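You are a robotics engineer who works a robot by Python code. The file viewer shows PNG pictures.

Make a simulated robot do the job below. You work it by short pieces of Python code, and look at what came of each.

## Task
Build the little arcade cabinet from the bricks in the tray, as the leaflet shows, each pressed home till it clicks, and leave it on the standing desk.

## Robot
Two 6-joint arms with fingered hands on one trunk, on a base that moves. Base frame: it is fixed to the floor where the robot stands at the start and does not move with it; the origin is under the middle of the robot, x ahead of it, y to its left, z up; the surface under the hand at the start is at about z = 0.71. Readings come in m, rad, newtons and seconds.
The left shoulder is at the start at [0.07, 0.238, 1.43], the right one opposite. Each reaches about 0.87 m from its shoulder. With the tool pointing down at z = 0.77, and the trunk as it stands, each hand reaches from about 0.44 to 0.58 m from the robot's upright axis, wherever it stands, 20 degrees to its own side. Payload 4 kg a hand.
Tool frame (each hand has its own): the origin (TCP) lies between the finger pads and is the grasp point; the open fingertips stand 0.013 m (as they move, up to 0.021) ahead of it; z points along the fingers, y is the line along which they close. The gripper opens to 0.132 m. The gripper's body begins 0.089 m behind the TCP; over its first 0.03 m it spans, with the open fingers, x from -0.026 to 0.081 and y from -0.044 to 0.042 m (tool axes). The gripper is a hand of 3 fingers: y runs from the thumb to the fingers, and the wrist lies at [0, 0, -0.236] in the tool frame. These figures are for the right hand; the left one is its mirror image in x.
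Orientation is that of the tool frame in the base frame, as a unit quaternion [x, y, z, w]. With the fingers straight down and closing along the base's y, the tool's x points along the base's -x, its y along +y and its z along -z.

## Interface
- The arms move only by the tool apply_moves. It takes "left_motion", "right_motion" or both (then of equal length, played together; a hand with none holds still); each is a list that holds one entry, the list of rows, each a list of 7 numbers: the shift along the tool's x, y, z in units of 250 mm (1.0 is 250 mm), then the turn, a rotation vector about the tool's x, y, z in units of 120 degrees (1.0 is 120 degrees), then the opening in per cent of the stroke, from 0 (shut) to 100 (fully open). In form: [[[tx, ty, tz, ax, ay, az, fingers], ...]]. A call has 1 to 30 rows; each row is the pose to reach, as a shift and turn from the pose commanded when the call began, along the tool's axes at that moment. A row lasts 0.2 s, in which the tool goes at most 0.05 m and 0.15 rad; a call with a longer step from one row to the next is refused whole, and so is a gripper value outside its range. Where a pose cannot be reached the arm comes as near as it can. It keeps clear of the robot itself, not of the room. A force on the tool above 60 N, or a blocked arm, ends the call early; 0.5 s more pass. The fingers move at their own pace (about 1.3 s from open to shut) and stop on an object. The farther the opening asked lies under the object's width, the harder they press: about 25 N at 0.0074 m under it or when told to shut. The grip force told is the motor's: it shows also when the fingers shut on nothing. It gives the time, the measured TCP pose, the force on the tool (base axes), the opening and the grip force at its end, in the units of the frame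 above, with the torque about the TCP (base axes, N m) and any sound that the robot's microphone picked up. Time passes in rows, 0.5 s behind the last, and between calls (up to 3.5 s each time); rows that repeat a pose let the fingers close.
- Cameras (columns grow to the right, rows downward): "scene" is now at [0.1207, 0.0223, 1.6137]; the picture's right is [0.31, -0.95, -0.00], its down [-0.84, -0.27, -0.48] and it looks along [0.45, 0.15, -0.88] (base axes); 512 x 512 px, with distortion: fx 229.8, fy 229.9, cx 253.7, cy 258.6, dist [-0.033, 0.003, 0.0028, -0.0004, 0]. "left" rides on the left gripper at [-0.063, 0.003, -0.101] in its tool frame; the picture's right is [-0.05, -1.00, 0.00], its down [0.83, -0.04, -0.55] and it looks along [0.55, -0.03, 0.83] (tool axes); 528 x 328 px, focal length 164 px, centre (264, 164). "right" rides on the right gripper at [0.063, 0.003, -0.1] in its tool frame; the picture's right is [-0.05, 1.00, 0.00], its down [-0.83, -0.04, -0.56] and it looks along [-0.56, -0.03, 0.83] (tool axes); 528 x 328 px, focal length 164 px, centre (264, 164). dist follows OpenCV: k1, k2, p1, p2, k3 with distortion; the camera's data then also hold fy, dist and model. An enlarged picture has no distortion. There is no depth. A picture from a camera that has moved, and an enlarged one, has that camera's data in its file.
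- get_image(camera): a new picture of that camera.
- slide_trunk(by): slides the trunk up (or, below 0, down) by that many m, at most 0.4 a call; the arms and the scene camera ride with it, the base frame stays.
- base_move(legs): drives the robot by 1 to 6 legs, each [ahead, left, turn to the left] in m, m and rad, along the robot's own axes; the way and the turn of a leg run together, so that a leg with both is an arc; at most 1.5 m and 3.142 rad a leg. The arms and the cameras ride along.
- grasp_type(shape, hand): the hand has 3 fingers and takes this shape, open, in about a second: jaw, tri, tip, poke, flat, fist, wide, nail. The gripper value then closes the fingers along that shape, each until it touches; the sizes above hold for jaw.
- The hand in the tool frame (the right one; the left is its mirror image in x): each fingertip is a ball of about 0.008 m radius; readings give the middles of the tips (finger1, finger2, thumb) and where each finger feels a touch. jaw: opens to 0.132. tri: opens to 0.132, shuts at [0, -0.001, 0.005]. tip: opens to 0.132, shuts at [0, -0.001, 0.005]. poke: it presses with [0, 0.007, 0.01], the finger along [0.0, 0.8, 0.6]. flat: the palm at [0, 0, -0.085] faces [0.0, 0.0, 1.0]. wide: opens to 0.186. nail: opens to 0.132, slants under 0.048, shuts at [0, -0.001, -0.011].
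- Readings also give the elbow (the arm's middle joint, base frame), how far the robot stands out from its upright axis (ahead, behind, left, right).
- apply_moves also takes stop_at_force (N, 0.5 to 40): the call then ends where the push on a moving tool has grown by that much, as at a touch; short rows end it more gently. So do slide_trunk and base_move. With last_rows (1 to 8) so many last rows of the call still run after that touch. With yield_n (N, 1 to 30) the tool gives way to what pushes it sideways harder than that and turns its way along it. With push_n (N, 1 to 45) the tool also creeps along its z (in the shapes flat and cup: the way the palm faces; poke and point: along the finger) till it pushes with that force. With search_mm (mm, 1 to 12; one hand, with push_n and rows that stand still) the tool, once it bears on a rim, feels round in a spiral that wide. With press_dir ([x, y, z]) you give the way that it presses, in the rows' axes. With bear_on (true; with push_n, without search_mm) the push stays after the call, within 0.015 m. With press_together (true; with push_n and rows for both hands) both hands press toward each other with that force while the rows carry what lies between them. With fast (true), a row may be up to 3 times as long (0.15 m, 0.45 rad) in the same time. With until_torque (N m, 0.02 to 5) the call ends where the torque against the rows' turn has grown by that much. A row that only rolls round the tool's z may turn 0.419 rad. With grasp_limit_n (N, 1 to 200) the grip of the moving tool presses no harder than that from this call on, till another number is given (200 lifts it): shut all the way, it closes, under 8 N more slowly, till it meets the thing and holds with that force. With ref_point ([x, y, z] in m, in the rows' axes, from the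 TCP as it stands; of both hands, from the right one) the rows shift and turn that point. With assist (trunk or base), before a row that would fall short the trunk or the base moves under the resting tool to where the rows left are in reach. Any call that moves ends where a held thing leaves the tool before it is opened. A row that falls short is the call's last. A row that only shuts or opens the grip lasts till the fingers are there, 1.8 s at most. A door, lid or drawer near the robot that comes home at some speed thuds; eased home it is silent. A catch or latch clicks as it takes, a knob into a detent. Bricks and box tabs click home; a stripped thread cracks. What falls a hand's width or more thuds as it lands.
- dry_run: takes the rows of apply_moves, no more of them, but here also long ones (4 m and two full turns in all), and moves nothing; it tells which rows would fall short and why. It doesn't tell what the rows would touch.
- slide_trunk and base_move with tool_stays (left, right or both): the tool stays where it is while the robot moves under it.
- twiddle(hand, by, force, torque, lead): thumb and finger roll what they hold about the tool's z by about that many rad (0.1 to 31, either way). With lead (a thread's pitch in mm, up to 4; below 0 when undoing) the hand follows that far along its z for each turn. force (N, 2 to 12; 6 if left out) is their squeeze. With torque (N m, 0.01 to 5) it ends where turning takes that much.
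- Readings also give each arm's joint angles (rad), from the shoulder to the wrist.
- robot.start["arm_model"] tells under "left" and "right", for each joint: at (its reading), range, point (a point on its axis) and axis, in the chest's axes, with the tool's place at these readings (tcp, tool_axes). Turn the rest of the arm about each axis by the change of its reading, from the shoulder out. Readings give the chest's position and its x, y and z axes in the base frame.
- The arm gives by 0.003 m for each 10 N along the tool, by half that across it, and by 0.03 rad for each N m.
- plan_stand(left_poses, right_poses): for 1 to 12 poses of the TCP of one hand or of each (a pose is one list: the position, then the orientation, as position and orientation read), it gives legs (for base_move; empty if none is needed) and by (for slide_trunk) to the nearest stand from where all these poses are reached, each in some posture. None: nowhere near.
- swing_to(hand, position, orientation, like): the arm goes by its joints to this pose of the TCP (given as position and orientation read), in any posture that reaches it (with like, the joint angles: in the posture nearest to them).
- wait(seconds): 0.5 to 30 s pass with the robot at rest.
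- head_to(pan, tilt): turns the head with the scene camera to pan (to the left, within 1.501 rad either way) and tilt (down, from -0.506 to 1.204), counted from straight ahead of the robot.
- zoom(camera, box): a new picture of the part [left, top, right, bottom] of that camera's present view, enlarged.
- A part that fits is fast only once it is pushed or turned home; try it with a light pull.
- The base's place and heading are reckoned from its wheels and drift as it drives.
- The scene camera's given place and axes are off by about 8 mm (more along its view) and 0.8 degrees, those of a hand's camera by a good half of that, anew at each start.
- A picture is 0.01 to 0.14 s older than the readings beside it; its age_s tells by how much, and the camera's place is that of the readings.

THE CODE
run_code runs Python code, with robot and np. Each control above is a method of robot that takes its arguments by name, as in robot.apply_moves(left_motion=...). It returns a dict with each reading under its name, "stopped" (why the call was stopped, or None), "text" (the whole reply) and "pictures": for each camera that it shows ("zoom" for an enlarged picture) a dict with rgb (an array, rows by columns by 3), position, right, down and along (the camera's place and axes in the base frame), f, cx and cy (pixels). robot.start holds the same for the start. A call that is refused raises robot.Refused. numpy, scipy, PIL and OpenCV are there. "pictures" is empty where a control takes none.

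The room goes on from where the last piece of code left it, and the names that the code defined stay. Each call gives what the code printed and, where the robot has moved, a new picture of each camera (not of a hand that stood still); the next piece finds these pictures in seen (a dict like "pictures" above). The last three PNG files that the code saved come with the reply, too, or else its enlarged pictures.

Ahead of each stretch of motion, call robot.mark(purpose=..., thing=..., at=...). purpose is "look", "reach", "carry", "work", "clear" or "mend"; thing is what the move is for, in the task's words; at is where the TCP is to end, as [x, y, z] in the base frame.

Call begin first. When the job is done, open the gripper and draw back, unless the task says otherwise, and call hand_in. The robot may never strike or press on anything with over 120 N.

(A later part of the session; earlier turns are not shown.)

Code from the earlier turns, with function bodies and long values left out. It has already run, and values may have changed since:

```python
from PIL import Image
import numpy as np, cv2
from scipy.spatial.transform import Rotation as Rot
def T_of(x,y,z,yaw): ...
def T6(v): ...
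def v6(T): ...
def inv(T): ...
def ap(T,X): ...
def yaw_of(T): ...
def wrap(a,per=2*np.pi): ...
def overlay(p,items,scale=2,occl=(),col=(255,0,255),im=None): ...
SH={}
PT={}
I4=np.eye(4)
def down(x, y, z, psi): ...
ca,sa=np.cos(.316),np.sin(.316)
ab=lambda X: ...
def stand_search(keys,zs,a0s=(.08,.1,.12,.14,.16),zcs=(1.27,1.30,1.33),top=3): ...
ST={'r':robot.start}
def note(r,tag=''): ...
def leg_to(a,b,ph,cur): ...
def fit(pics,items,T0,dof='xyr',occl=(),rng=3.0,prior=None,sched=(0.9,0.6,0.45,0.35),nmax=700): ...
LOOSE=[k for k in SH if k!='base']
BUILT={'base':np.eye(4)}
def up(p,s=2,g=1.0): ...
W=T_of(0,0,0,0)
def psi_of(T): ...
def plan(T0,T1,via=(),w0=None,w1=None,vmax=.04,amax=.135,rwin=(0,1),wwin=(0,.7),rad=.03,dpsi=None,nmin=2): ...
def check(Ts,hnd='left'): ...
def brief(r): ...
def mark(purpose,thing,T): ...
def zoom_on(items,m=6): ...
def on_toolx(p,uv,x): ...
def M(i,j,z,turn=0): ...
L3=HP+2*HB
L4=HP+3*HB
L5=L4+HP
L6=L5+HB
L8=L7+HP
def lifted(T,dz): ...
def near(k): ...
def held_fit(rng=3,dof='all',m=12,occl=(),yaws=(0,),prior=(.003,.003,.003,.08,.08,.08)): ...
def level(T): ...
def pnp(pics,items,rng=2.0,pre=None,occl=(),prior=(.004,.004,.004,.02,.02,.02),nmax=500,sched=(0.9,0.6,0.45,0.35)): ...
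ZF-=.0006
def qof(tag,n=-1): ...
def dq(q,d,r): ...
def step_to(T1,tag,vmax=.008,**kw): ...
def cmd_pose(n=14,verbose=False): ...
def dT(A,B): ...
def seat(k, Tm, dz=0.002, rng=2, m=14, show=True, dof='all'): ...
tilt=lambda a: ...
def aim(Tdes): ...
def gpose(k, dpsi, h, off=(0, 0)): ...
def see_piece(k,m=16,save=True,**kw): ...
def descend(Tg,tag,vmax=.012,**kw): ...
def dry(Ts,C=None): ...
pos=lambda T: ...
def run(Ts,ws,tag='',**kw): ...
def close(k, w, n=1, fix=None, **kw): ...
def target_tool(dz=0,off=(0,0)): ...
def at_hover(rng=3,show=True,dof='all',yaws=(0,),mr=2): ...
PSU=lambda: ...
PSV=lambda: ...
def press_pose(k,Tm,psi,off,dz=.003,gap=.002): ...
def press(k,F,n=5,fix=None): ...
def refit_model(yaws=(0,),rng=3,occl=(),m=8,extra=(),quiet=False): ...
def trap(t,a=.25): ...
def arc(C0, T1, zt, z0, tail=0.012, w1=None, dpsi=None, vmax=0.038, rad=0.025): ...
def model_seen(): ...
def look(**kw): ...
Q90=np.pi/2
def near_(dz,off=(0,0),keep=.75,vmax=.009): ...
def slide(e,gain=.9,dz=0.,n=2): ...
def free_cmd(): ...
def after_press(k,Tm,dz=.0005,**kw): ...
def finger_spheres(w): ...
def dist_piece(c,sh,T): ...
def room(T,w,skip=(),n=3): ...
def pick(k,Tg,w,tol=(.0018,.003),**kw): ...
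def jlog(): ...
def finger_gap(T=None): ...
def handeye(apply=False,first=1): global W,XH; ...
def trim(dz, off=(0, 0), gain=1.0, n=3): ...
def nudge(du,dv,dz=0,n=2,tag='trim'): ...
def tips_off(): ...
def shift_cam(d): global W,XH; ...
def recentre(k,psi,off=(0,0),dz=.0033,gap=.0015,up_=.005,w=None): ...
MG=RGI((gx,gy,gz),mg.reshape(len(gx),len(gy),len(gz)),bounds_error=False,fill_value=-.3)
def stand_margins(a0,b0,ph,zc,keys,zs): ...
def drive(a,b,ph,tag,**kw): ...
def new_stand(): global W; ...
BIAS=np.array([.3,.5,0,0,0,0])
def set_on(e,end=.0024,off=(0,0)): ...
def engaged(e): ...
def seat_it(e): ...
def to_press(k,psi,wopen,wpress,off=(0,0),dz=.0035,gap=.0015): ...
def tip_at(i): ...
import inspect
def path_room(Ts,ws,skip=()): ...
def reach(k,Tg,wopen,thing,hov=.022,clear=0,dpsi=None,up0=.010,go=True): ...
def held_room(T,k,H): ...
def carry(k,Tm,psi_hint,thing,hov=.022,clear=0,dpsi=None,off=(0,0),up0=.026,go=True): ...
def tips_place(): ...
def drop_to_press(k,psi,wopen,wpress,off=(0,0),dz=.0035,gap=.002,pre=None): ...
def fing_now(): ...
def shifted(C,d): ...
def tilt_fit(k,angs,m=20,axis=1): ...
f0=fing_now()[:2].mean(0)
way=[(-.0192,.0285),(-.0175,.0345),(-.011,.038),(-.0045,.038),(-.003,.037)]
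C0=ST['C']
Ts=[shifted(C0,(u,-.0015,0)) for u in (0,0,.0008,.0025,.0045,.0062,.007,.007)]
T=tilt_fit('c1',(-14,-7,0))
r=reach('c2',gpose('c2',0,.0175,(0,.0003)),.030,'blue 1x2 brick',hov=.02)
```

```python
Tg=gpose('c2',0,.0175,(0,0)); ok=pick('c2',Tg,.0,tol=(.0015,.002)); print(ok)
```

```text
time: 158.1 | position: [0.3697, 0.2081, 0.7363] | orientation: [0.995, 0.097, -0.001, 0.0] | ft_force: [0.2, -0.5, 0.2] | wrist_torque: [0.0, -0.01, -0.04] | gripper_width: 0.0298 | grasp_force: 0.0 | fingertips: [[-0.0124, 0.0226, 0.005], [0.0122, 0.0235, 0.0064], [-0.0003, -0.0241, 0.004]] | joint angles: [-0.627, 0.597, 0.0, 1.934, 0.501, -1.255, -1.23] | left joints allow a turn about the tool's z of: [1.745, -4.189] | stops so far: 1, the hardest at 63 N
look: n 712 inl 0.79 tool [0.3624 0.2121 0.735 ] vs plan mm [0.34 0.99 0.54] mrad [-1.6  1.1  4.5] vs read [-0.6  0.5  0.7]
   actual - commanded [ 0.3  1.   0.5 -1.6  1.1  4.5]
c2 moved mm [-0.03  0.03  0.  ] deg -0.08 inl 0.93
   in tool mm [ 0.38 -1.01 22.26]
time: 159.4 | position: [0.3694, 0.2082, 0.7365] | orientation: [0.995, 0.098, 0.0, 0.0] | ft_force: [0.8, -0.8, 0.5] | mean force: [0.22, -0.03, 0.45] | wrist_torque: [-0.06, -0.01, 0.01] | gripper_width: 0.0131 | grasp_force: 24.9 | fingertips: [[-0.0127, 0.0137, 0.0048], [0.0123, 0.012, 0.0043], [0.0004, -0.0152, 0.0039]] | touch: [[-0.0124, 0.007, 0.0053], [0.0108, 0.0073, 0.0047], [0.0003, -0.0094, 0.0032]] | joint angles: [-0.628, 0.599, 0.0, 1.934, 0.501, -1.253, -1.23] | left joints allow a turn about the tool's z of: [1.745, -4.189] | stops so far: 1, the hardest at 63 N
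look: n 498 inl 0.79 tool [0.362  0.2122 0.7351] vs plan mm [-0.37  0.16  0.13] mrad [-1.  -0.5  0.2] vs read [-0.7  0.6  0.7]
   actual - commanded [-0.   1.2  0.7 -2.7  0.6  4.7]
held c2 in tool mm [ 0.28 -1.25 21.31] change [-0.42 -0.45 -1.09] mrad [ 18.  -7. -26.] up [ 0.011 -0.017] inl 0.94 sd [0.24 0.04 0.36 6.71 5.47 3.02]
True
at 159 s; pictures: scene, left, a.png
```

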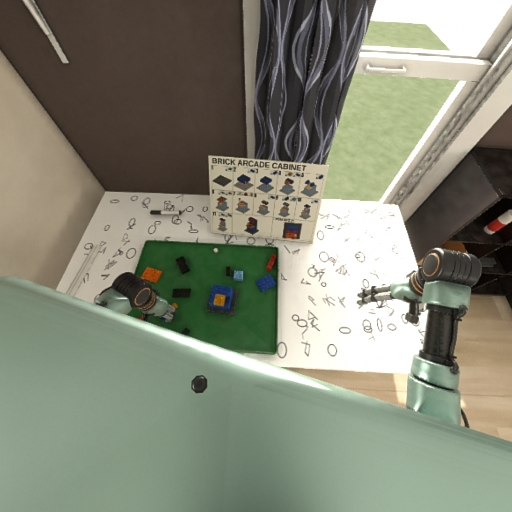

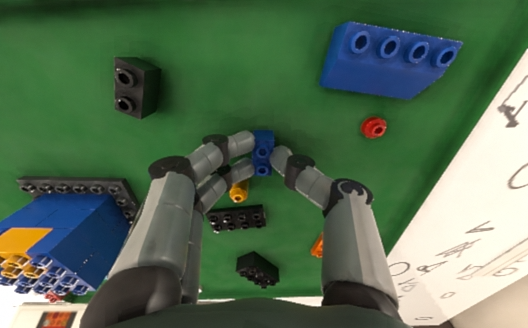

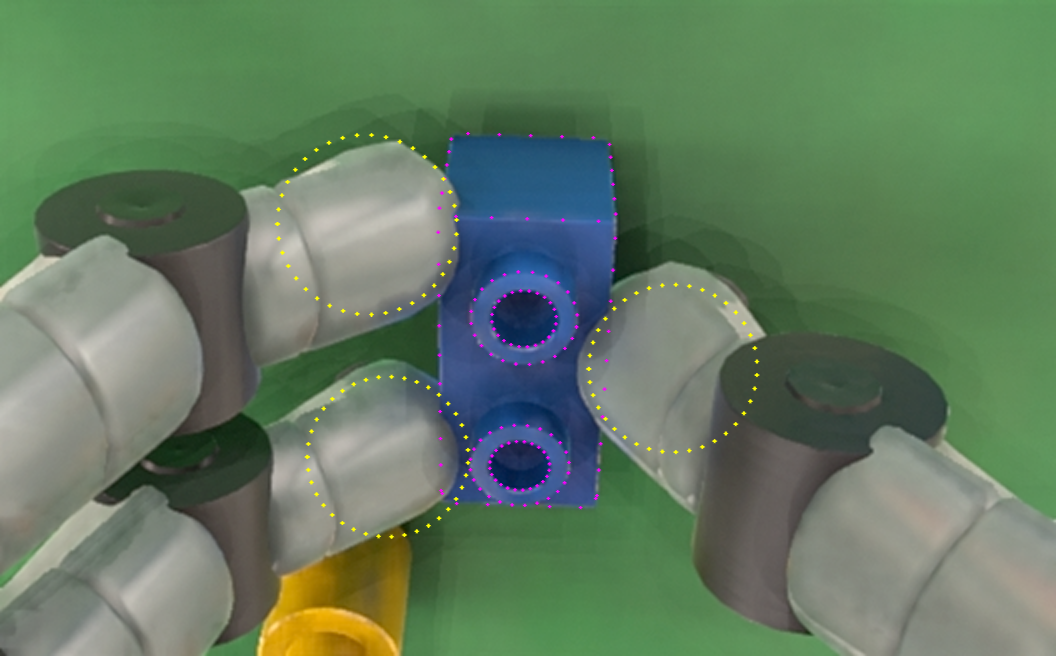

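```python
r=carry('c2',M(4,1.5,L3,Q90),PSU()-np.pi,ST['thing'],hov=.028,off=(.0005,-.0005),clear=.822)
if r: e=at_hover(mr=4); tips_place()
```

```text
rows 12 least room: fingers ('yel', 12.6) piece ('yel', 6.4) psi -169
Traceback (most recent call last):
  File "code120", line 2, in <module>
    r=carry('c2',M(4,1.5,L3,Q90),PSU()-np.pi,ST['thing'],hov=.028,off=(.0005,-.0005),clear=.822)
  File "code110", line 15, in carry
    mark('carry',thing,target_tool(0)); return run(Ts,ws,'carry '+k)
                                               ~~~^^^^^^^^^^^^^^^^^^
  File "code55", line 4, in run
    assert d.startswith('every row'),d
           ~~~~~~~~~~~~^^^^^^^^^^^^^
AssertionError: left hand would fall short: row 10, 11, 12 (row 10: the arm would meet the robot's body; short by 0.013 m and 0.0 rad; the last pose is in reach with the trunk moved by 0.1 m; with assist the robot looks for a place from which the rows are in reach)
left fingertips at the last pose, as now bent (base frame): [[0.471, 0.013, 0.805], [0.494, 0.018, 0.805], [0.477, 0.042, 0.806]]
at 159 s; pictures: scene
```

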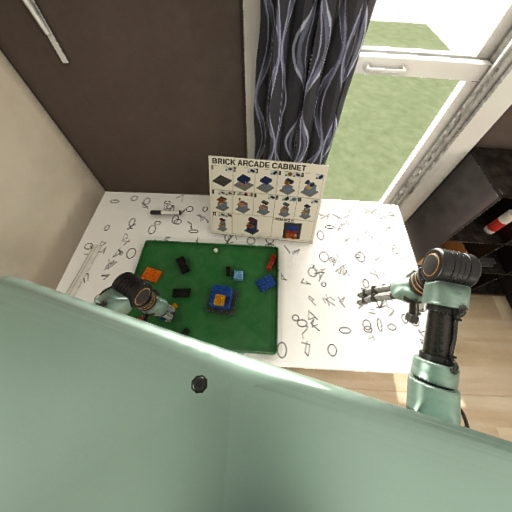

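```python
for k in LOOSE: print(k,ab(PT[k][:2,3]).round(3),round(np.degrees(yaw_of(PT[k]))))
print('base',ab(PT['base'][:2,3]).round(3),np.degrees(yaw_of(PT['base'])))
Image.fromarray(up(seen['scene'],1,.75)).save('a.png')
```

```text
kpl [0.498 0.055] -68
org [0.563 0.184] -86
yrd [0.447 0.066] -72
red [0.397 0.178] -73
wht [ 0.682 -0.044] -74
kbr [0.607 0.071] -130
k1 [0.358 0.012] 169
k2 [ 0.591 -0.105] -154
lbl [ 0.575 -0.145] -72
bpl [ 0.554 -0.247] -42
slp [0.355 0.166] -83
r14 [ 0.637 -0.265] 0
base [ 0.479 -0.093] -77.2472847684626
at 159 s; pictures: a.png
```

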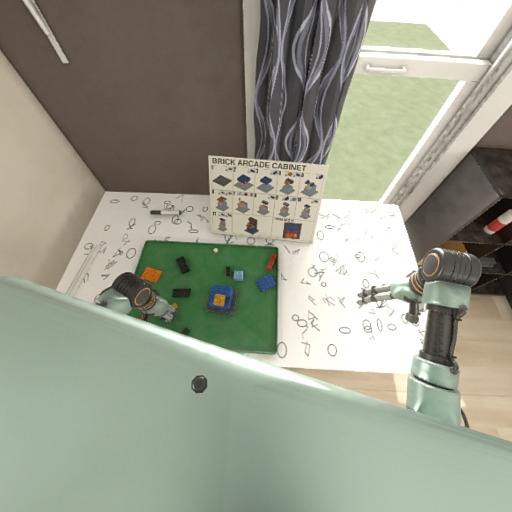

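```python
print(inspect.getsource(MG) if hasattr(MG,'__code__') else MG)
np.set_printoptions(suppress=True,precision=3,linewidth=160)
k1_=['kpl','org','yrd','red','wht','kbr','k1','k2','lbl']
print('now',stand_margins(.10,-.22,np.radians(-14),1.33,LOOSE,(.80,.83,.87)))
print('steps 6-9'); stand_search(k1_,(.80,.83,.87),a0s=(.08,.10,.12),zcs=(1.30,1.33,1.36,1.39))
print('all'); stand_search(LOOSE,(.80,.83,.89),a0s=(.06,.08,.10,.12),zcs=(1.27,1.30,1.33,1.36))
print('from kbr'); stand_search(['wht','kbr','k1','k2','lbl','bpl','slp','r14'],(.80,.83,.89),a0s=(.08,.10,.12),zcs=(1.27,1.30,1.33,1.36))
Image.fromarray(up(seen['scene'],1,.75)).save('a.png')
```

```text
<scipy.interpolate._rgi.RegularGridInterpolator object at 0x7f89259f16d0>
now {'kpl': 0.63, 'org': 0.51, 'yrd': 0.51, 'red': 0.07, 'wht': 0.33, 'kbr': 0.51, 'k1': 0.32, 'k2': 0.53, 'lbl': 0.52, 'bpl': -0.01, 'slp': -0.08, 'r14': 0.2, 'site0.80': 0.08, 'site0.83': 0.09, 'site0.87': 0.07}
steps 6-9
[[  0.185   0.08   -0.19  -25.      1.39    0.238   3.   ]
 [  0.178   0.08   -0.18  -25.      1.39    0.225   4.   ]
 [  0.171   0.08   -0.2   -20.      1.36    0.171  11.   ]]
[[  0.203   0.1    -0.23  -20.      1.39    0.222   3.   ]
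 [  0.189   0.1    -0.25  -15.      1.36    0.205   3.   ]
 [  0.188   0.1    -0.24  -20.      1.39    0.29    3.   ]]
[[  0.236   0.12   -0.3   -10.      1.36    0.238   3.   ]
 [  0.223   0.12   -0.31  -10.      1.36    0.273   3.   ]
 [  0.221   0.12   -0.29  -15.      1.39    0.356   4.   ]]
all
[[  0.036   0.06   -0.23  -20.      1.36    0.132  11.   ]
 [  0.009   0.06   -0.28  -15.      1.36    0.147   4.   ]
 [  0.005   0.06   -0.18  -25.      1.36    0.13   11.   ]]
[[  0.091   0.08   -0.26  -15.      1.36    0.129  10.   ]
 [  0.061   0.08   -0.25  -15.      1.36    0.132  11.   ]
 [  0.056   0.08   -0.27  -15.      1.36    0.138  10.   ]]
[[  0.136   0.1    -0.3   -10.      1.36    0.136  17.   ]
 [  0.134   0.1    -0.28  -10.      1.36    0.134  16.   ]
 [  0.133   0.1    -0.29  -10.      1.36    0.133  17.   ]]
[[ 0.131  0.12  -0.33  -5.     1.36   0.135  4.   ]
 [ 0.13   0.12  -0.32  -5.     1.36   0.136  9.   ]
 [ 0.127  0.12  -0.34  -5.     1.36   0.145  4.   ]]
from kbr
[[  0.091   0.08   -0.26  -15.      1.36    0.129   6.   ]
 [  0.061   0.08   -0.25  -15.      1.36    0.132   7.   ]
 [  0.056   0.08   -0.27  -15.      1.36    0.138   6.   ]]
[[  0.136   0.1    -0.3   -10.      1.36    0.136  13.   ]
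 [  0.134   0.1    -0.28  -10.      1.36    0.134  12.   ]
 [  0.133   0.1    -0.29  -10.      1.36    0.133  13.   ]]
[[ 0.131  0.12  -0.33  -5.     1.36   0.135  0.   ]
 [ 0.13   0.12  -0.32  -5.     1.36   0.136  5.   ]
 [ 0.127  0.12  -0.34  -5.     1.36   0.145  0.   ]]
at 159 s; pictures: a.png
```

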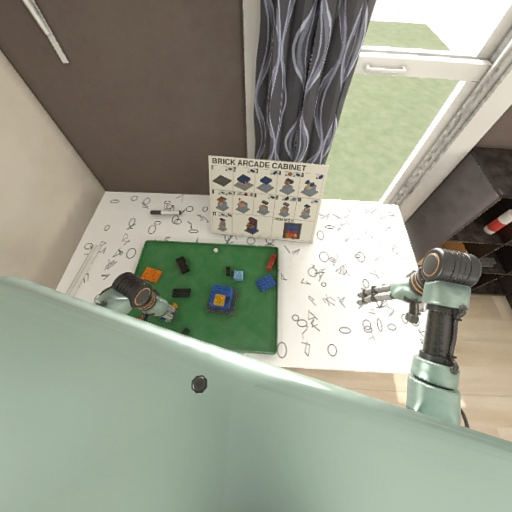

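```python
cur=np.array(ST['r']['robot x, y, heading']); cur=np.r_[ap(W,[cur[0],cur[1],0])[:2],cur[2]+yaw_of(W)]; CUR=T_of(cur[0],cur[1],0,cur[2]); print(cur,ab(cur[:2]))
def stand_T(a,b,ph):
    l=leg_to(a,b,ph,cur); return l
for c in [(.10,-.30,-10),(.115,-.315,-10),(.12,-.33,-5),(.12,-.32,-8),(.12,-.35,-5),(.12,-.30,-10)]:
    print(c,stand_margins(c[0],c[1],np.radians(c[2]),1.36,LOOSE,(.80,.83,.87,.90)))
Image.fromarray(up(seen['scene'],1,.75)).save('a.png')
```

```text
[ 0.163 -0.172  0.075] [ 0.102 -0.214]
(0.1, -0.3, -10) {'kpl': 0.58, 'org': 0.31, 'yrd': 0.64, 'red': 0.34, 'wht': 0.15, 'kbr': 0.35, 'k1': 0.44, 'k2': 0.46, 'lbl': 0.48, 'bpl': 0.25, 'slp': 0.14, 'r14': 0.2, 'site0.80': 0.31, 'site0.83': 0.31, 'site0.87': 0.24, 'site0.90': 0.07}
(0.115, -0.315, -10) {'kpl': 0.59, 'org': 0.32, 'yrd': 0.61, 'red': 0.25, 'wht': 0.23, 'kbr': 0.38, 'k1': 0.36, 'k2': 0.49, 'lbl': 0.52, 'bpl': 0.28, 'slp': 0.01, 'r14': 0.28, 'site0.80': 0.4, 'site0.83': 0.41, 'site0.87': 0.29, 'site0.90': 0.1}
(0.12, -0.33, -5) {'kpl': 0.57, 'org': 0.26, 'yrd': 0.63, 'red': 0.46, 'wht': 0.13, 'kbr': 0.33, 'k1': 0.46, 'k2': 0.46, 'lbl': 0.49, 'bpl': 0.18, 'slp': 0.24, 'r14': 0.24, 'site0.80': 0.28, 'site0.83': 0.28, 'site0.87': 0.23, 'site0.90': 0.07}
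(0.12, -0.32, -8) {'kpl': 0.59, 'org': 0.31, 'yrd': 0.65, 'red': 0.32, 'wht': 0.22, 'kbr': 0.37, 'k1': 0.39, 'k2': 0.49, 'lbl': 0.51, 'bpl': 0.23, 'slp': 0.09, 'r14': 0.27, 'site0.80': 0.34, 'site0.83': 0.35, 'site0.87': 0.26, 'site0.90': 0.09}
(0.12, -0.35, -5) {'kpl': 0.55, 'org': 0.21, 'yrd': 0.61, 'red': 0.45, 'wht': 0.12, 'kbr': 0.31, 'k1': 0.43, 'k2': 0.46, 'lbl': 0.5, 'bpl': 0.27, 'slp': 0.23, 'r14': 0.26, 'site0.80': 0.43, 'site0.83': 0.44, 'site0.87': 0.29, 'site0.90': 0.09}
(0.12, -0.3, -10) {'kpl': 0.61, 'org': 0.36, 'yrd': 0.61, 'red': 0.24, 'wht': 0.25, 'kbr': 0.41, 'k1': 0.37, 'k2': 0.5, 'lbl': 0.52, 'bpl': 0.2, 'slp': 0.03, 'r14': 0.28, 'site0.80': 0.27, 'site0.83': 0.28, 'site0.87': 0.24, 'site0.90': 0.08}
at 159 s; pictures: a.png
```

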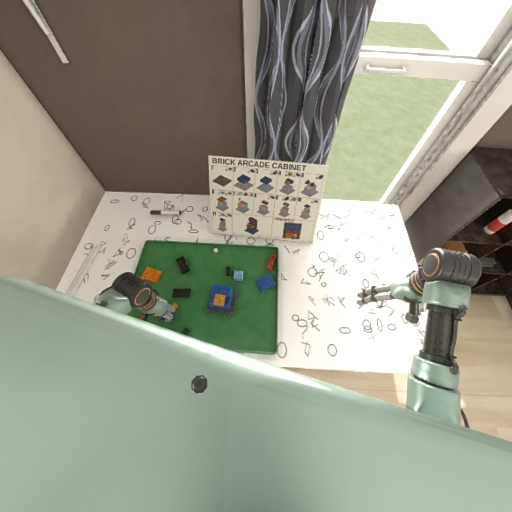

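```python
def NEW(a,b,ph): return T_of(a*ca-b*sa,a*sa+b*ca,0,.316+ph)
N=NEW(.12,-.345,np.radians(-6)); X=lifted(CUR@inv(N),-.03)
def near_psi(k,dps,hint=np.radians(-167),h=.0145):
    return min([gpose(k,d,h) for d in dps],key=lambda T:abs(wrap(psi_of(T)-hint)))
tests={k:near_psi(k,(np.pi/2,-np.pi/2),h=.0095) for k in ['kpl','org','kbr','bpl','slp']}
tests.update({k:near_psi(k,(0,np.pi)) for k in ['k1','k2','r14']}); tests['lbl']=near_psi('lbl',(0,np.pi/2,np.pi,-np.pi/2),np.radians(-77))
for k in ['yrd','red','wht']: tests[k]=down(*PT[k][:2,3],ZF+.014,np.radians(-150))
for nm,(i,j,z) in dict(c2=(4,1.5,L3+.055),org_=(2.5,1,L4+.05),red_=(3,0,L5+.05),k2_=(4,3.5,L6+.055),top=(2.5,3.5,L8+.055),r14_=(2.5,2,L8+.055)).items():
    tests[nm]=down(*(PT['base']@M(i,j,z))[:3,3],PSU()-np.pi)
for k,T in tests.items():
    Tx=X@T; mid=lifted(ST['C'],.06); d=dry([mid,lifted(Tx,.0)]); e_,mg,q=check([mid,Tx]); print(k,round(np.degrees(psi_of(T))),round(T[2,3],3),d[:150],mg.min().round(2))
Image.fromarray(up(seen['scene'],1,.75)).save('a.png')
```

```text
kpl -158 0.727 every row is in reach 0.39
org -176 0.727 every row is in reach 0.39
kbr 140 0.727 every row is in reach 0.27
bpl -132 0.727 left hand would fall short: row 2 (row 2: the arm would meet the robot's body; short by 0.035 m and 0.052 rad; the last pose is in reach with the trun 0.18
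slp -173 0.727 every row is in reach 0.39
k1 169 0.732 every row is in reach 0.39
k2 -154 0.732 every row is in reach 0.39
r14 180 0.732 left hand would fall short: row 2 (row 2: the arm would meet the robot's body; short by 0.032 m and 0.035 rad; the last pose is in reach with the trun 0.21
lbl -72 0.732 every row is in reach 0.39
yrd -150 0.727 every row is in reach 0.39
red -150 0.727 every row is in reach 0.39
wht -150 0.727 every row is in reach 0.39
c2 -167 0.813 every row is in reach 0.33
org_ -167 0.827 every row is in reach 0.32
red_ -167 0.833 every row is in reach 0.31
k2_ -167 0.857 every row is in reach 0.17
top -167 0.883 every row is in reach 0.12
r14_ -167 0.883 every row is in reach 0.14
at 159 s; pictures: scene, a.png
```

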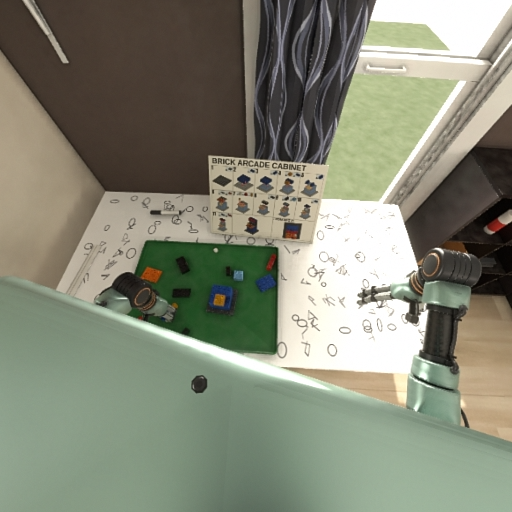

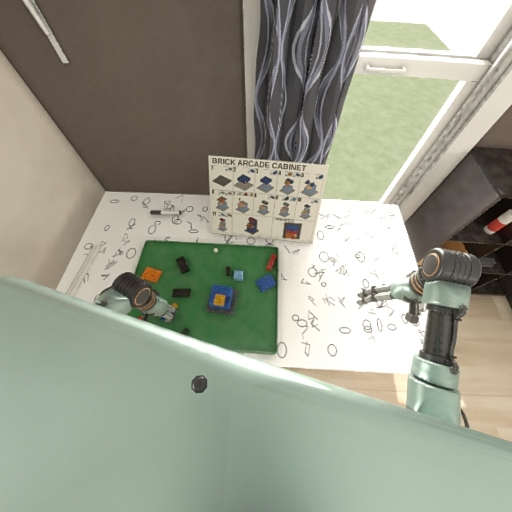

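```python
mid=lifted(ST['C'],.06)
for c in [(.12,-.385,-6,.03),(.12,-.38,-10,.03),(.12,-.365,-12,.03),(.12,-.40,-4,.03),(.12,-.40,-8,.03),(.12,-.42,-4,.03),(.12,-.39,-6,.02)]:
    N=NEW(c[0],c[1],np.radians(c[2])); X=lifted(CUR@inv(N),-c[3]); bad=[]
    for k,T in tests.items():
        for dz in ((0,.05) if T[2,3]<.75 else (0,)):
            d=dry([mid,lifted(X@T,dz)])
            if not d.startswith('every'): bad.append((k,dz,d[d.find('(row'):][8:75]))
    print(c,bad)
Image.fromarray(up(seen['scene'],1,.75)).save('a.png')
```

```text
(0.12, -0.385, -6, 0.03) []
(0.12, -0.38, -10, 0.03) [('slp', 0.05, 'joint 1 at its end (1 is at the shoulder); short by 0.103 m and 0.0')]
(0.12, -0.365, -12, 0.03) [('slp', 0.05, 'joint 1 at its end (1 is at the shoulder); short by 0.116 m and 0.0')]
(0.12, -0.4, -4, 0.03) []
(0.12, -0.4, -8, 0.03) []
(0.12, -0.42, -4, 0.03) [('org', 0, 'the arm is stretched; short by 0.015 m and 0.017 rad; the last pose')]
(0.12, -0.39, -6, 0.02) []
at 159 s; pictures: scene, a.png
```

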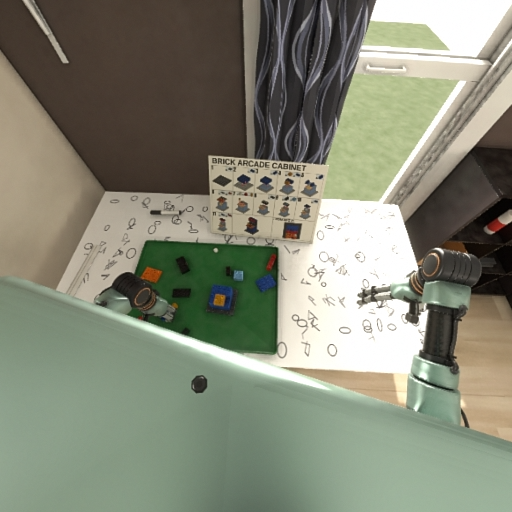

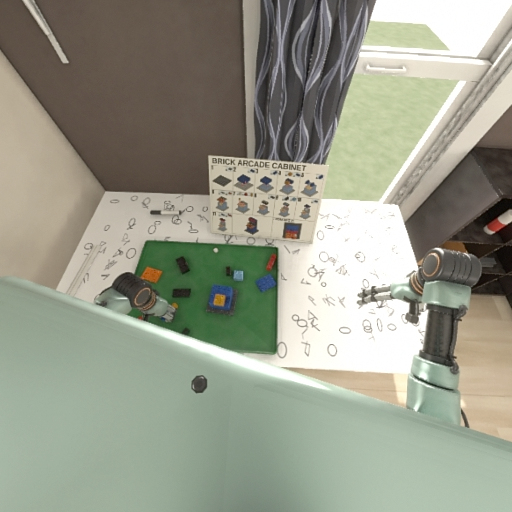

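```python
N=NEW(.12,-.39,np.radians(-6)); X=lifted(CUR@inv(N),-.025)
ST['D']=BIAS.copy(); Th=aim(target_tool(.046)); Tp=X@Th; print(Th[:3,3],Tp[:3,3],np.degrees(psi_of(Tp)))
C0=ST['C']; Ts,ws=plan(C0,Tp,via=[[*C0[:2,3],C0[2,3]+.05]],vmax=.036,rad=.02,rwin=(.25,1))
print(min(path_room(Ts[2:],[.013]*len(Ts)),key=lambda a:a[1]),[held_room(T,'c2',ST['H']) for T in Ts])
mark('carry',ST['thing'],target_tool(0)); r=run(Ts,ws,'lift c2')
r=note(robot.slide_trunk(by=.025),'trunk'); brief(r)
r=drive(.12,-.39,np.radians(-6),'baseC'); new_stand(); e=at_hover(mr=4); tips_place()
```

```text
[0.474 0.032 0.825] [0.449 0.158 0.8  ] -176.37948712883465
('yrd', 41.8) [('yrd', 18.4), ('yrd', 26.4), ('yrd', 31.6), ('yrd', 38.1), ('yrd', 51.8), ('kpl', 56.3)]
time: 161.1 | position: [0.4563, 0.157, 0.804] | orientation: [1.0, 0.029, 0.004, 0.009] | ft_force: [0.0, -0.3, -0.5] | wrist_torque: [0.0, 0.01, -0.02] | gripper_width: 0.0127 | grasp_force: 24.8 | fingertips: [[-0.0127, 0.0137, 0.0048], [0.0123, 0.012, 0.0043], [-0.0008, -0.0146, 0.0032]] | touch: [[-0.0114, 0.0069, 0.005], [0.0108, 0.0075, 0.0052], [-0.0001, -0.0081, 0.0034]] | joint angles: [-0.36, 0.4, 0.0, 2.046, 0.389, -1.641, -1.4] | left joints allow a turn about the tool's z of: [1.571, -4.363] | stops so far: 1, the hardest at 63 N
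time: 162.1 | position: [0.4573, 0.1568, 0.8273] | orientation: [1.0, 0.029, 0.005, 0.009] | ft_force: [0.1, 0.1, 0.8] | wrist_torque: [-0.03, 0.0, -0.02] | gripper_width: 0.0127 | grasp_force: 24.6 | fingertips: [[-0.0127, 0.0137, 0.0048], [0.0123, 0.012, 0.0043], [-0.0008, -0.0146, 0.0032]] | touch: [[-0.0122, 0.0087, 0.0054], [0.0109, 0.0071, 0.005], [0.0001, -0.0077, 0.0027]] | joint angles: [-0.361, 0.398, 0.0, 2.046, 0.387, -1.639, -1.4] | stops so far: 1, the hardest at 63 N
time: 164.3 | position: [0.4789, 0.0296, 0.8283] | orientation: [0.995, 0.097, 0.005, 0.009] | ft_force: [-0.5, -0.1, -0.6] | wrist_torque: [-0.03, 0.01, 0.01] | gripper_width: 0.0127 | grasp_force: 24.5 | fingertips: [[-0.0127, 0.0137, 0.0048], [0.0123, 0.012, 0.0043], [-0.0008, -0.0146, 0.0032]] | touch: [[-0.0118, 0.0078, 0.0049], [0.0111, 0.0069, 0.0057], [0.0002, -0.0081, 0.0028]] | joint angles: [-0.363, 0.403, 0.0, 2.046, 0.394, -1.635, -1.398] | stops so far: 1, the hardest at 63 N
[0.2395, -0.3362, 0.198]
look: n 1101 inl 0.39 tool [0.473 0.038 0.824] vs plan mm [ 0.54  4.95 -1.23] mrad [-11.5  -3.3  -4.8] vs read [ 0.3  4.7 -1.5]
look: n 992 inl 0.43 tool [0.473 0.034 0.825] vs plan mm [ 0.58 -3.9   0.99] mrad [11.1  2.6  4.9] vs read [ 0.9  0.8 -0.5]
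model moved mm [ 0.65 -2.9   0.  ] deg 0.06 inl 0.72
look: n 1346 inl 0.67 tool [0.473 0.034 0.825] vs plan mm [-0.02  0.   -0.05] mrad [ 0.3 -0.6  0.2] vs read [ 0.8  0.8 -0.5]
   actual - commanded [ 0.1  1.9  0.6  0.2 -0.4  1.9]
held c2 in tool mm [ 0.6  -1.31 21.12] change [ 0.31 -0.06 -0.19] mrad [34. 13.  3.] up [-0.008 -0.037] inl 0.92 sd [0.22 0.03 0.33 5.95 5.34 3.46]
model moved mm [-0.    0.02  0.  ] deg 0.03 inl 0.75
piece vs target (u,v,z): mm [-5.29  0.07 46.75] mrad [16. 34. -3.]
tips from the place [[9.1, -13.7, 63.2], [8.0, 11.3, 63.9], [-19.0, -1.2, 64.4]]
at 164 s; pictures: scene, right, left, a.png
```

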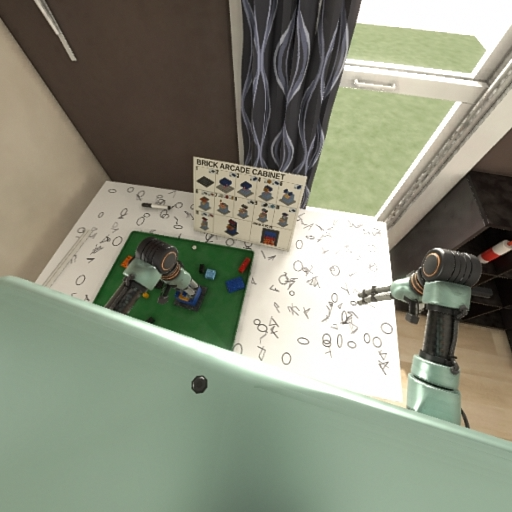

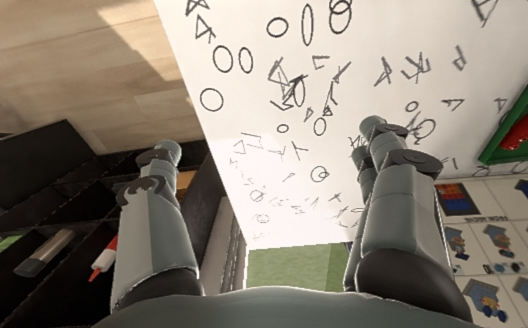

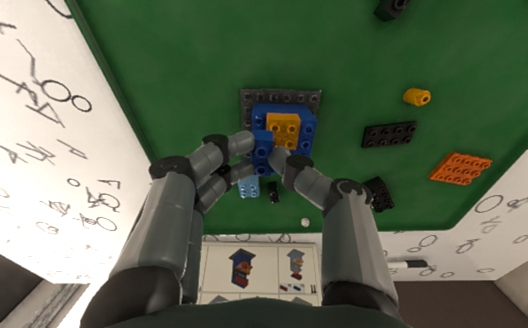

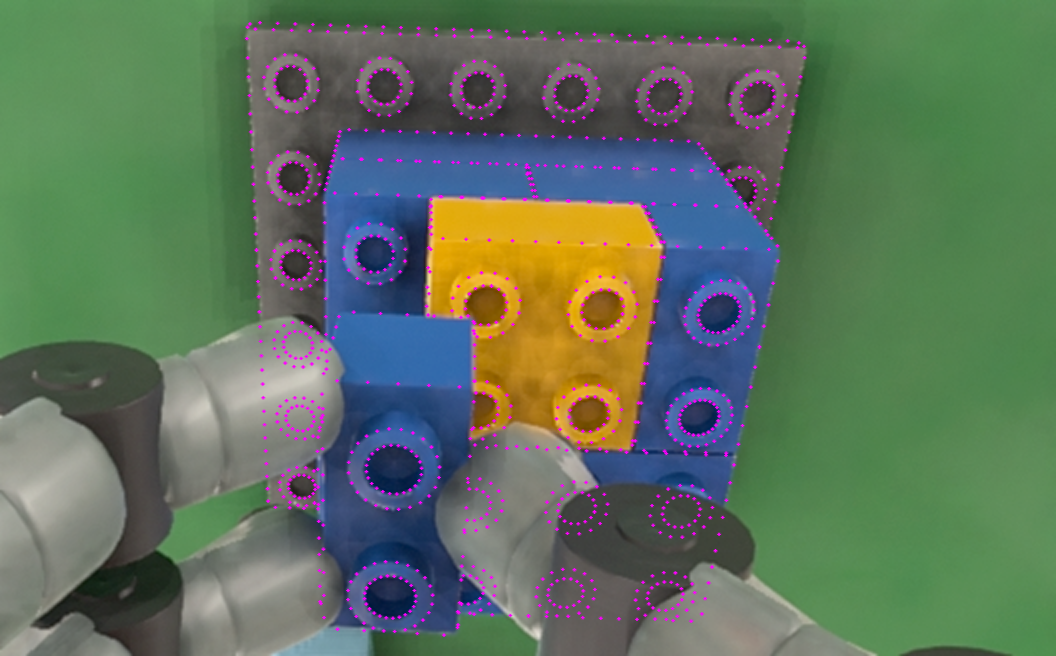

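```python
r=near_(.0212,off=(.0003,-.0003),keep=1.,vmax=.009); e=at_hover(); tips_place()
```

```text
time: 165.6 | position: [0.4799, 0.0247, 0.8015] | orientation: [0.995, 0.096, 0.001, 0.026] | ft_force: [-0.6, 0.0, 0.2] | wrist_torque: [0.03, -0.03, 0.0] | gripper_width: 0.0125 | grasp_force: 25.4 | fingertips: [[-0.0116, 0.0122, 0.0044], [0.0123, 0.012, 0.0043], [-0.0008, -0.0146, 0.0032]] | touch: [[-0.0117, 0.0064, 0.0053], [0.0106, 0.007, 0.005], [-0.0001, -0.0091, 0.0026]] | joint angles: [-0.353, 0.368, 0.0, 1.96, 0.396, -1.576, -1.442] | left joints allow a turn about the tool's z of: [1.571, -4.363] | stops so far: 1, the hardest at 63 N
look: n 1152 inl 0.66 tool [0.473 0.03  0.8  ] vs plan mm [-0.99  2.15  0.3 ] mrad [ 4.  -4.4 -1. ] vs read [0.1 1.3 0.1]
model moved mm [ 0.01 -0.04  0.  ] deg 0.01 inl 0.71
   actual - commanded [-1.   2.2  0.3  4.  -4.4 -1. ]
held c2 in tool mm [ 0.18 -1.28 20.87] change [-0.42  0.03 -0.25] mrad [-10.  -8.   1.] up [0.002 0.008] inl 0.89 sd [0.24 0.03 0.37 5.41 6.24 3.1 ]
model moved mm [-0.02 -0.    0.  ] deg 0.00 inl 0.76
piece vs target (u,v,z): mm [-0.29 -1.62 21.17] mrad [-4. -7. -4.]
tips from the place [[12.1, -13.7, 38.3], [12.4, 10.2, 38.4], [-14.5, -2.3, 38.1]]
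at 166 s; pictures: scene, left, a.png
```

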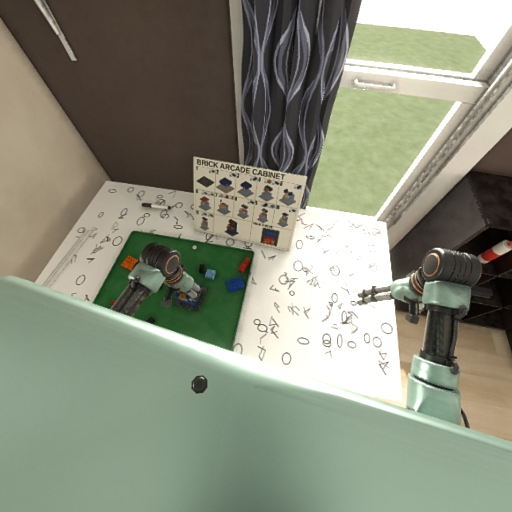

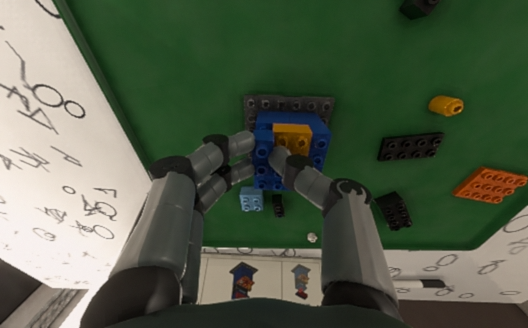

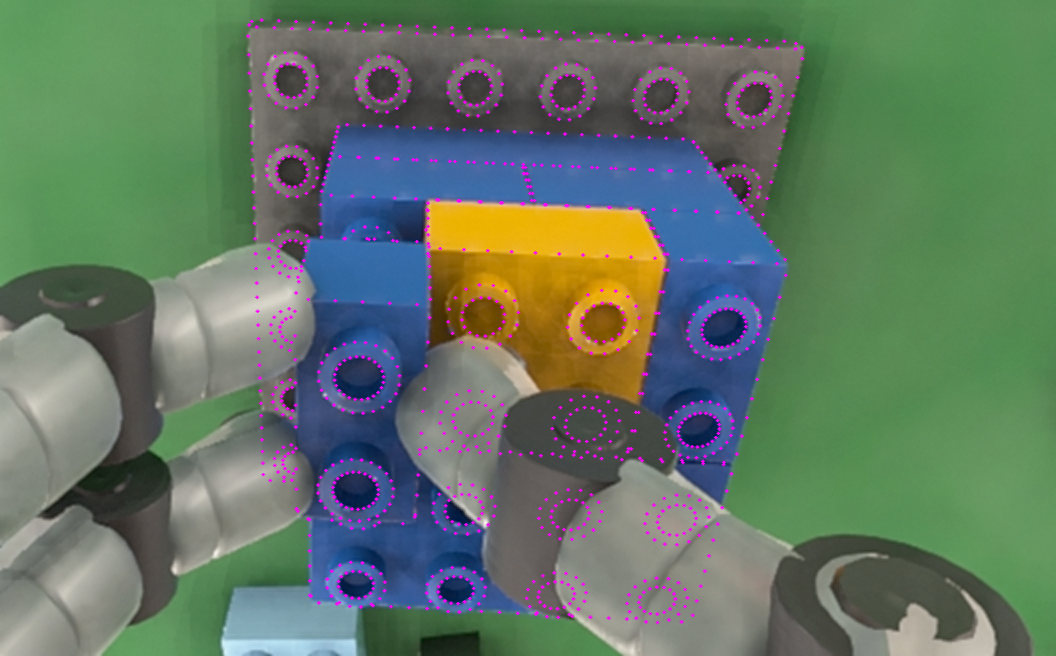

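```python
r=nudge(.0005,.0014,-.0027,n=3); e=at_hover(); tips_place(); print(ST['r']['left_ft_force'])
```

```text
look: n 1169 inl 0.67 tool [0.475 0.031 0.798] vs plan mm [-0.44  3.14  1.4 ] mrad [ 3.3 -4.8 -2.5] vs read [-1.3  1.8 -0.2]
model moved mm [0.   0.04 0.  ] deg 0.04 inl 0.73
look: n 1165 inl 0.67 tool [0.475 0.031 0.798] vs plan mm [ 0.    0.01 -0.01] mrad [ 0.1 -0.2  0.1] vs read [-1.3  1.8 -0.2]
   actual - commanded [-0.4  3.2  1.4  3.3 -5.  -2.4]
held c2 in tool mm [ 0.14 -1.29 20.83] change [-0.04 -0.01 -0.04] mrad [ 0. -0. -1.] up [0.002 0.008] inl 0.89 sd [0.27 0.03 0.4  5.28 6.28 3.09]
model moved mm [0.02 0.01 0.  ] deg -0.01 inl 0.76
piece vs target (u,v,z): mm [-0.61  0.46 19.59] mrad [-4. -8. -5.]
tips from the place [[12.4, -11.8, 36.3], [12.1, 12.3, 36.8], [-14.8, -0.1, 36.5]]
[-0.2, 0.1, 0.8]
at 167 s; pictures: scene, a.png
```

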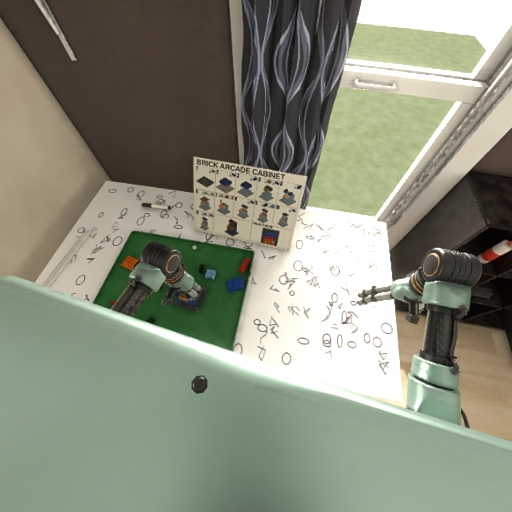

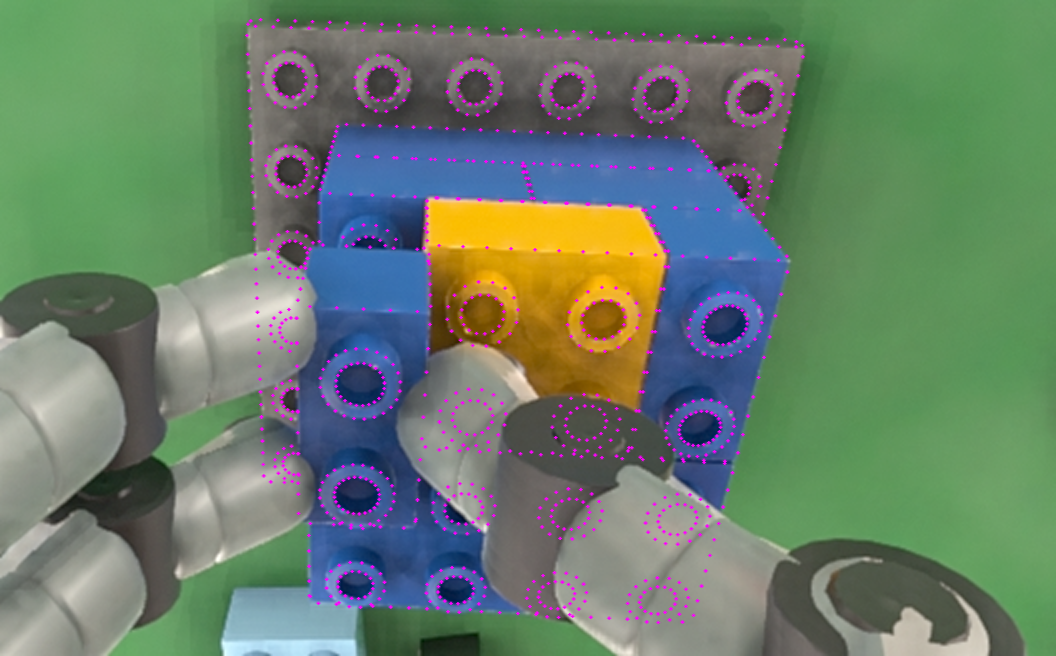

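```python
r=nudge(.0009,-.0006,0,n=2); e=at_hover(); tips_place(); print(ST['r']['left_ft_force'])
```

```text
look: n 1155 inl 0.68 tool [0.475 0.029 0.797] vs plan mm [-0.52  2.76  0.59] mrad [ 3.5 -4.3 -2.1] vs read [-0.7  1.9 -0.2]
model moved mm [ 0.04 -0.    0.  ] deg 0.00 inl 0.73
   actual - commanded [-0.5  2.8  0.6  3.5 -4.3 -2.1]
held c2 in tool mm [-1.22 -1.37 19.52] change [-1.36 -0.08 -1.31] mrad [  5. -23.   2.] up [0.026 0.008] inl 0.83 sd [0.32 0.03 0.46 5.27 7.58 3.03]
model moved mm [-0.02 -0.    0.  ] deg 0.01 inl 0.73
piece vs target (u,v,z): mm [ 0.45 -1.7  20.09] mrad [-28.  -2.  -7.]
tips from the place [[12.8, -12.7, 36.1], [13.4, 11.5, 36.0], [-13.6, -0.9, 35.7]]
[0.4, -0.3, 0.0]
at 167 s; pictures: scene, a.png
```

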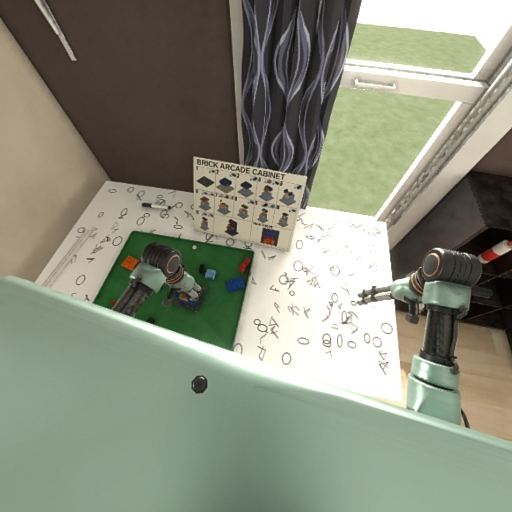

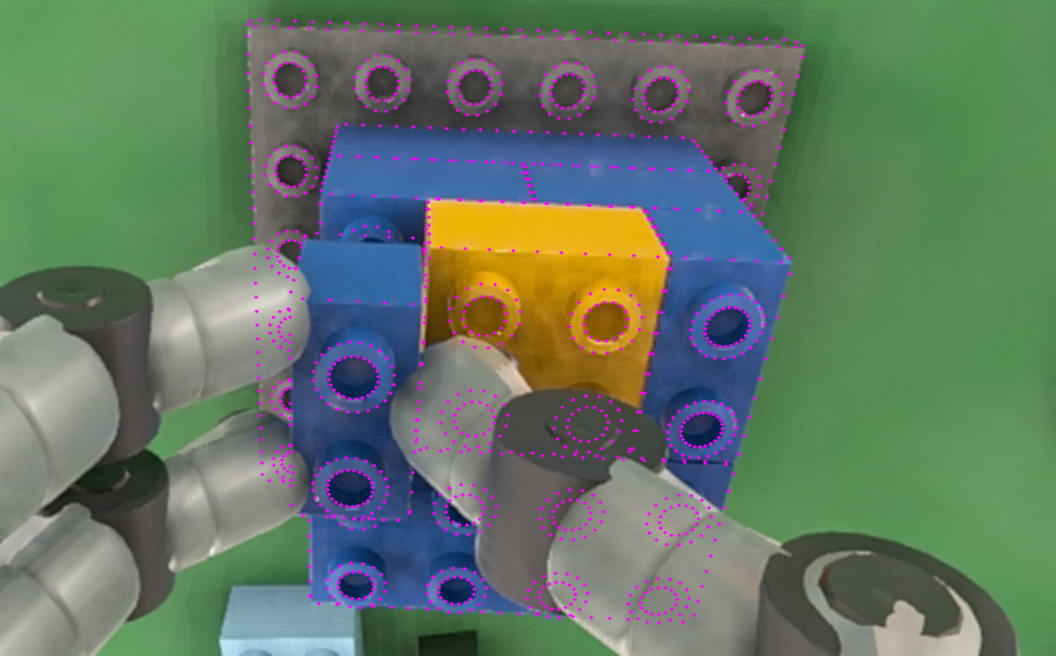

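```python
def held_multi(n=6,H0=None,ms=(8,12,16)):
    k=ST['held']; H0=ST['H'].copy() if H0 is None else H0; out=[]
    for i in range(n):
        T0=ST['T']@H0; p=zoom_on([(SH[k],T0)],m=ms[i%len(ms)])
        T,inf=fit([p],[(SH[k],I4)],T0,'xyzt' if SH[k][3]=='round' else 'all',rng=1,prior=[.003,.003,.003,.08,.08,.08]); out.append(np.r_[v6(inv(H0)@inv(ST['T'])@T),inf['inl']])
    out=np.array(out); print((out*1000).round(1)); ST['H']=H0@T6(np.median(out[:,:6],axis=0)); return p
def err():
    T=ST['T']@ST['H']; e=v6(inv(ST['Tm'])@inv(PT['base'])@T); e[:3]=(inv(PT['base'])@T)[:3,3]-ST['Tm'][:3,3]; e[3:]=ST['Tm'][:3,:3]@e[3:]
    print('piece vs target (u,v,z): mm',(e[:3]*1000).round(2),'mrad',(e[3:]*1000).round(0)); return e
p=held_multi(); print(ST['H'][:3,3]*1000); e=err()
Image.fromarray(overlay(p,[(SH['c2'],ST['T']@ST['H'])],im=up(p,2,.7))).save('a.png')
```

```text
[[ -0.4  -0.   -0.3  -1.1   6.8   0.9 879.3]
 [  0.3   0.    0.3   0.7  -3.7  -2.9 869.6]
 [ -0.2  -0.   -0.3  -0.    1.1   0.8 852.2]
 [ -0.4  -0.   -0.3  -0.5   7.6   0.4 887. ]
 [  0.3   0.    0.3   0.6  -4.1  -2.8 869.6]
 [ -0.3  -0.   -0.3   0.    2.    0.9 834.8]]
[-0.993 -1.389 19.805]
piece vs target (u,v,z): mm [ 0.45 -1.47 19.81] mrad [-26.  -2.  -7.]
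at 167 s; pictures: a.png
```

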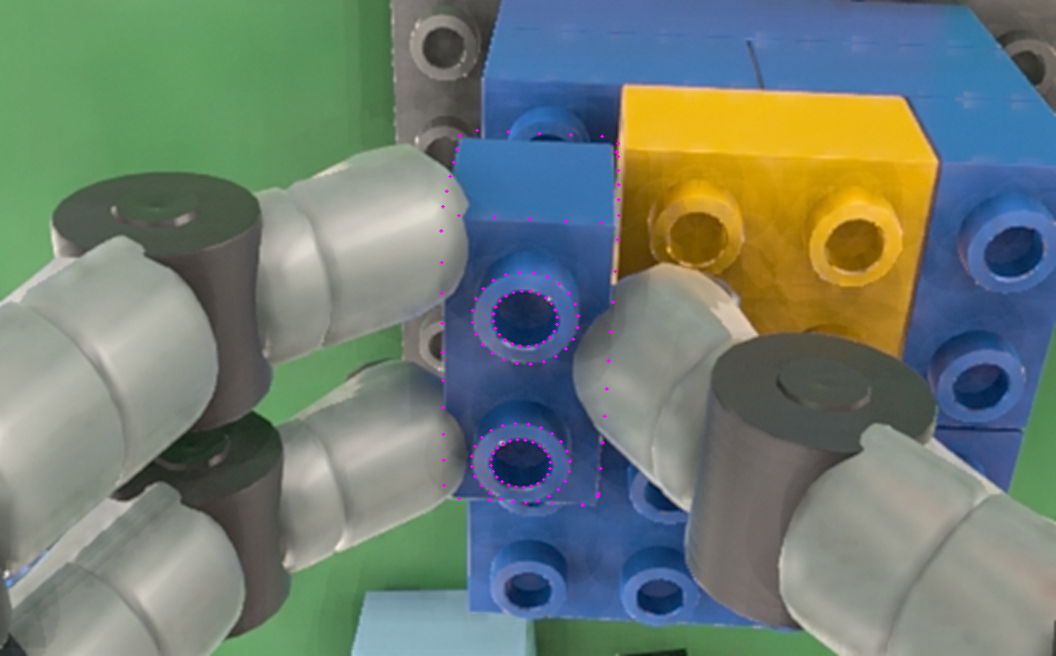

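```python
H0=ST['H'].copy(); H0[:3,:3]=Rot.from_rotvec([0,.022,0]).as_matrix()@H0[:3,:3]; H0[:3,3]=[.00014,-.00135,.02083]
p=held_multi(H0=H0); print(ST['H'][:3,3]*1000); e=err()
Image.fromarray(overlay(p,[(SH['c2'],ST['T']@ST['H'])],im=up(p,2,.7))).save('a.png')
```

```text
[[  1.2  -0.1   1.2   2.  -21.1  -5.2 895.7]
 [  1.1  -0.1   1.1  -2.3 -21.2  -0.5 869.6]
 [  0.1  -0.    0.1   1.5  -3.2  -3.6 850.9]
 [  1.1  -0.1   1.1   1.1 -20.1  -4.5 904.3]
 [  1.1  -0.1   1.   -2.9 -21.2  -0.2 843.5]
 [  0.4  -0.    0.3   2.3  -7.   -3.9 842.1]]
[-0.969 -1.347 19.809]
piece vs target (u,v,z): mm [ 0.49 -1.45 19.81] mrad [-25.  -4.  -9.]
at 167 s; pictures: a.png
```

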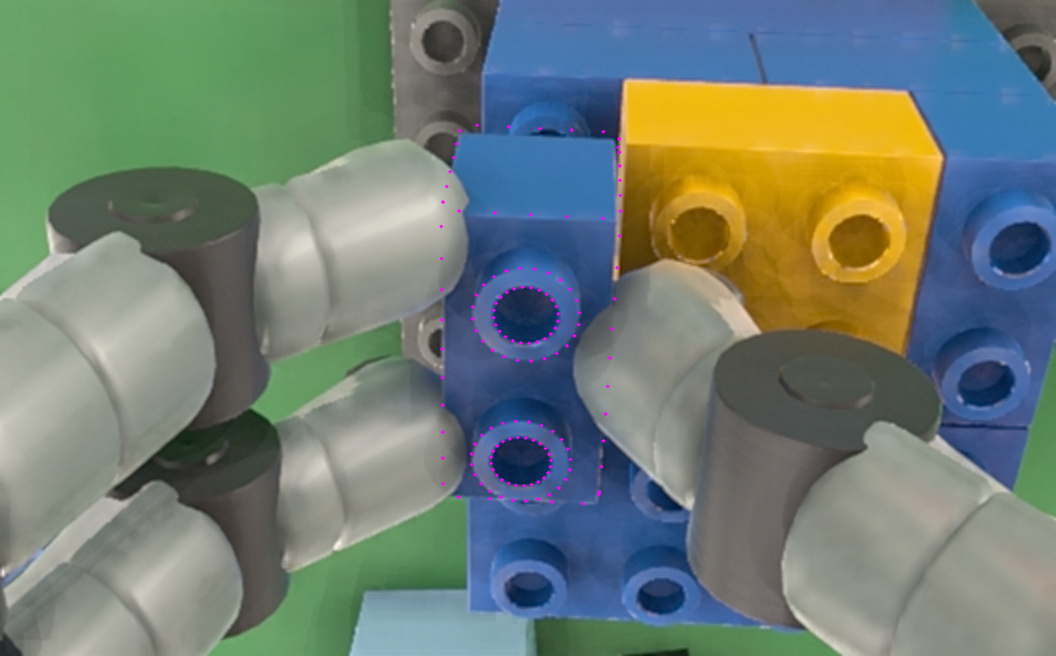

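```python
ST['H']=H0.copy(); C0=ST['C']; Ts=[shifted(C0,d) for d in ((0,0,-.0005),(-.0004,.0001,-.0005),(-.0007,.0002,-.0005))]
r=run(Ts,[ST['w']]*3,'snug c2'); f=look(); refit_model(occl=[(SH['c2'],ST['T']@ST['H'])],m=3,rng=1); e=err(); tips_place()
p=zoom_on([(SH['c2'],ST['T']@ST['H'])],m=12); Image.fromarray(overlay(p,[(SH['c2'],ST['T']@ST['H'])],im=up(p,2,.7))).save('a.png')
```

```text
time: 167.7 | position: [0.481, 0.0235, 0.7999] | orientation: [0.995, 0.096, 0.001, 0.027] | ft_force: [0.3, 0.1, -0.4] | wrist_torque: [-0.01, -0.01, 0.02] | gripper_width: 0.0125 | grasp_force: 25.0 | fingertips: [[-0.0119, 0.0121, 0.0042], [0.0123, 0.012, 0.0043], [-0.0008, -0.0146, 0.0032]] | touch: [[-0.0123, 0.0067, 0.0052], [0.0108, 0.0063, 0.0049], [0.0005, -0.009, 0.003]] | joint angles: [-0.346, 0.358, 0.0, 1.948, 0.389, -1.576, -1.449] | left joints allow a turn about the tool's z of: [1.571, -4.363] | stops so far: 1, the hardest at 63 N
look: n 1163 inl 0.68 tool [0.475 0.029 0.797] vs plan mm [-0.49  1.82  1.07] mrad [ 3.3 -4.1 -1.8] vs read [-0.6  1.9 -0.2]
model moved mm [ 0.02 -0.    0.  ] deg -0.00 inl 0.72
   actual - commanded [-0.5  1.8  1.1  3.3 -4.1 -1.8]
model moved mm [-0.   -0.02  0.  ] deg -0.01 inl 0.74
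piece vs target (u,v,z): mm [ 0.77 -0.34 18.77] mrad [-4. -3. -5.]
tips from the place [[13.0, -12.7, 36.1], [13.6, 11.5, 35.9], [-13.4, -0.9, 35.7]]
at 168 s; pictures: scene, a.png
```

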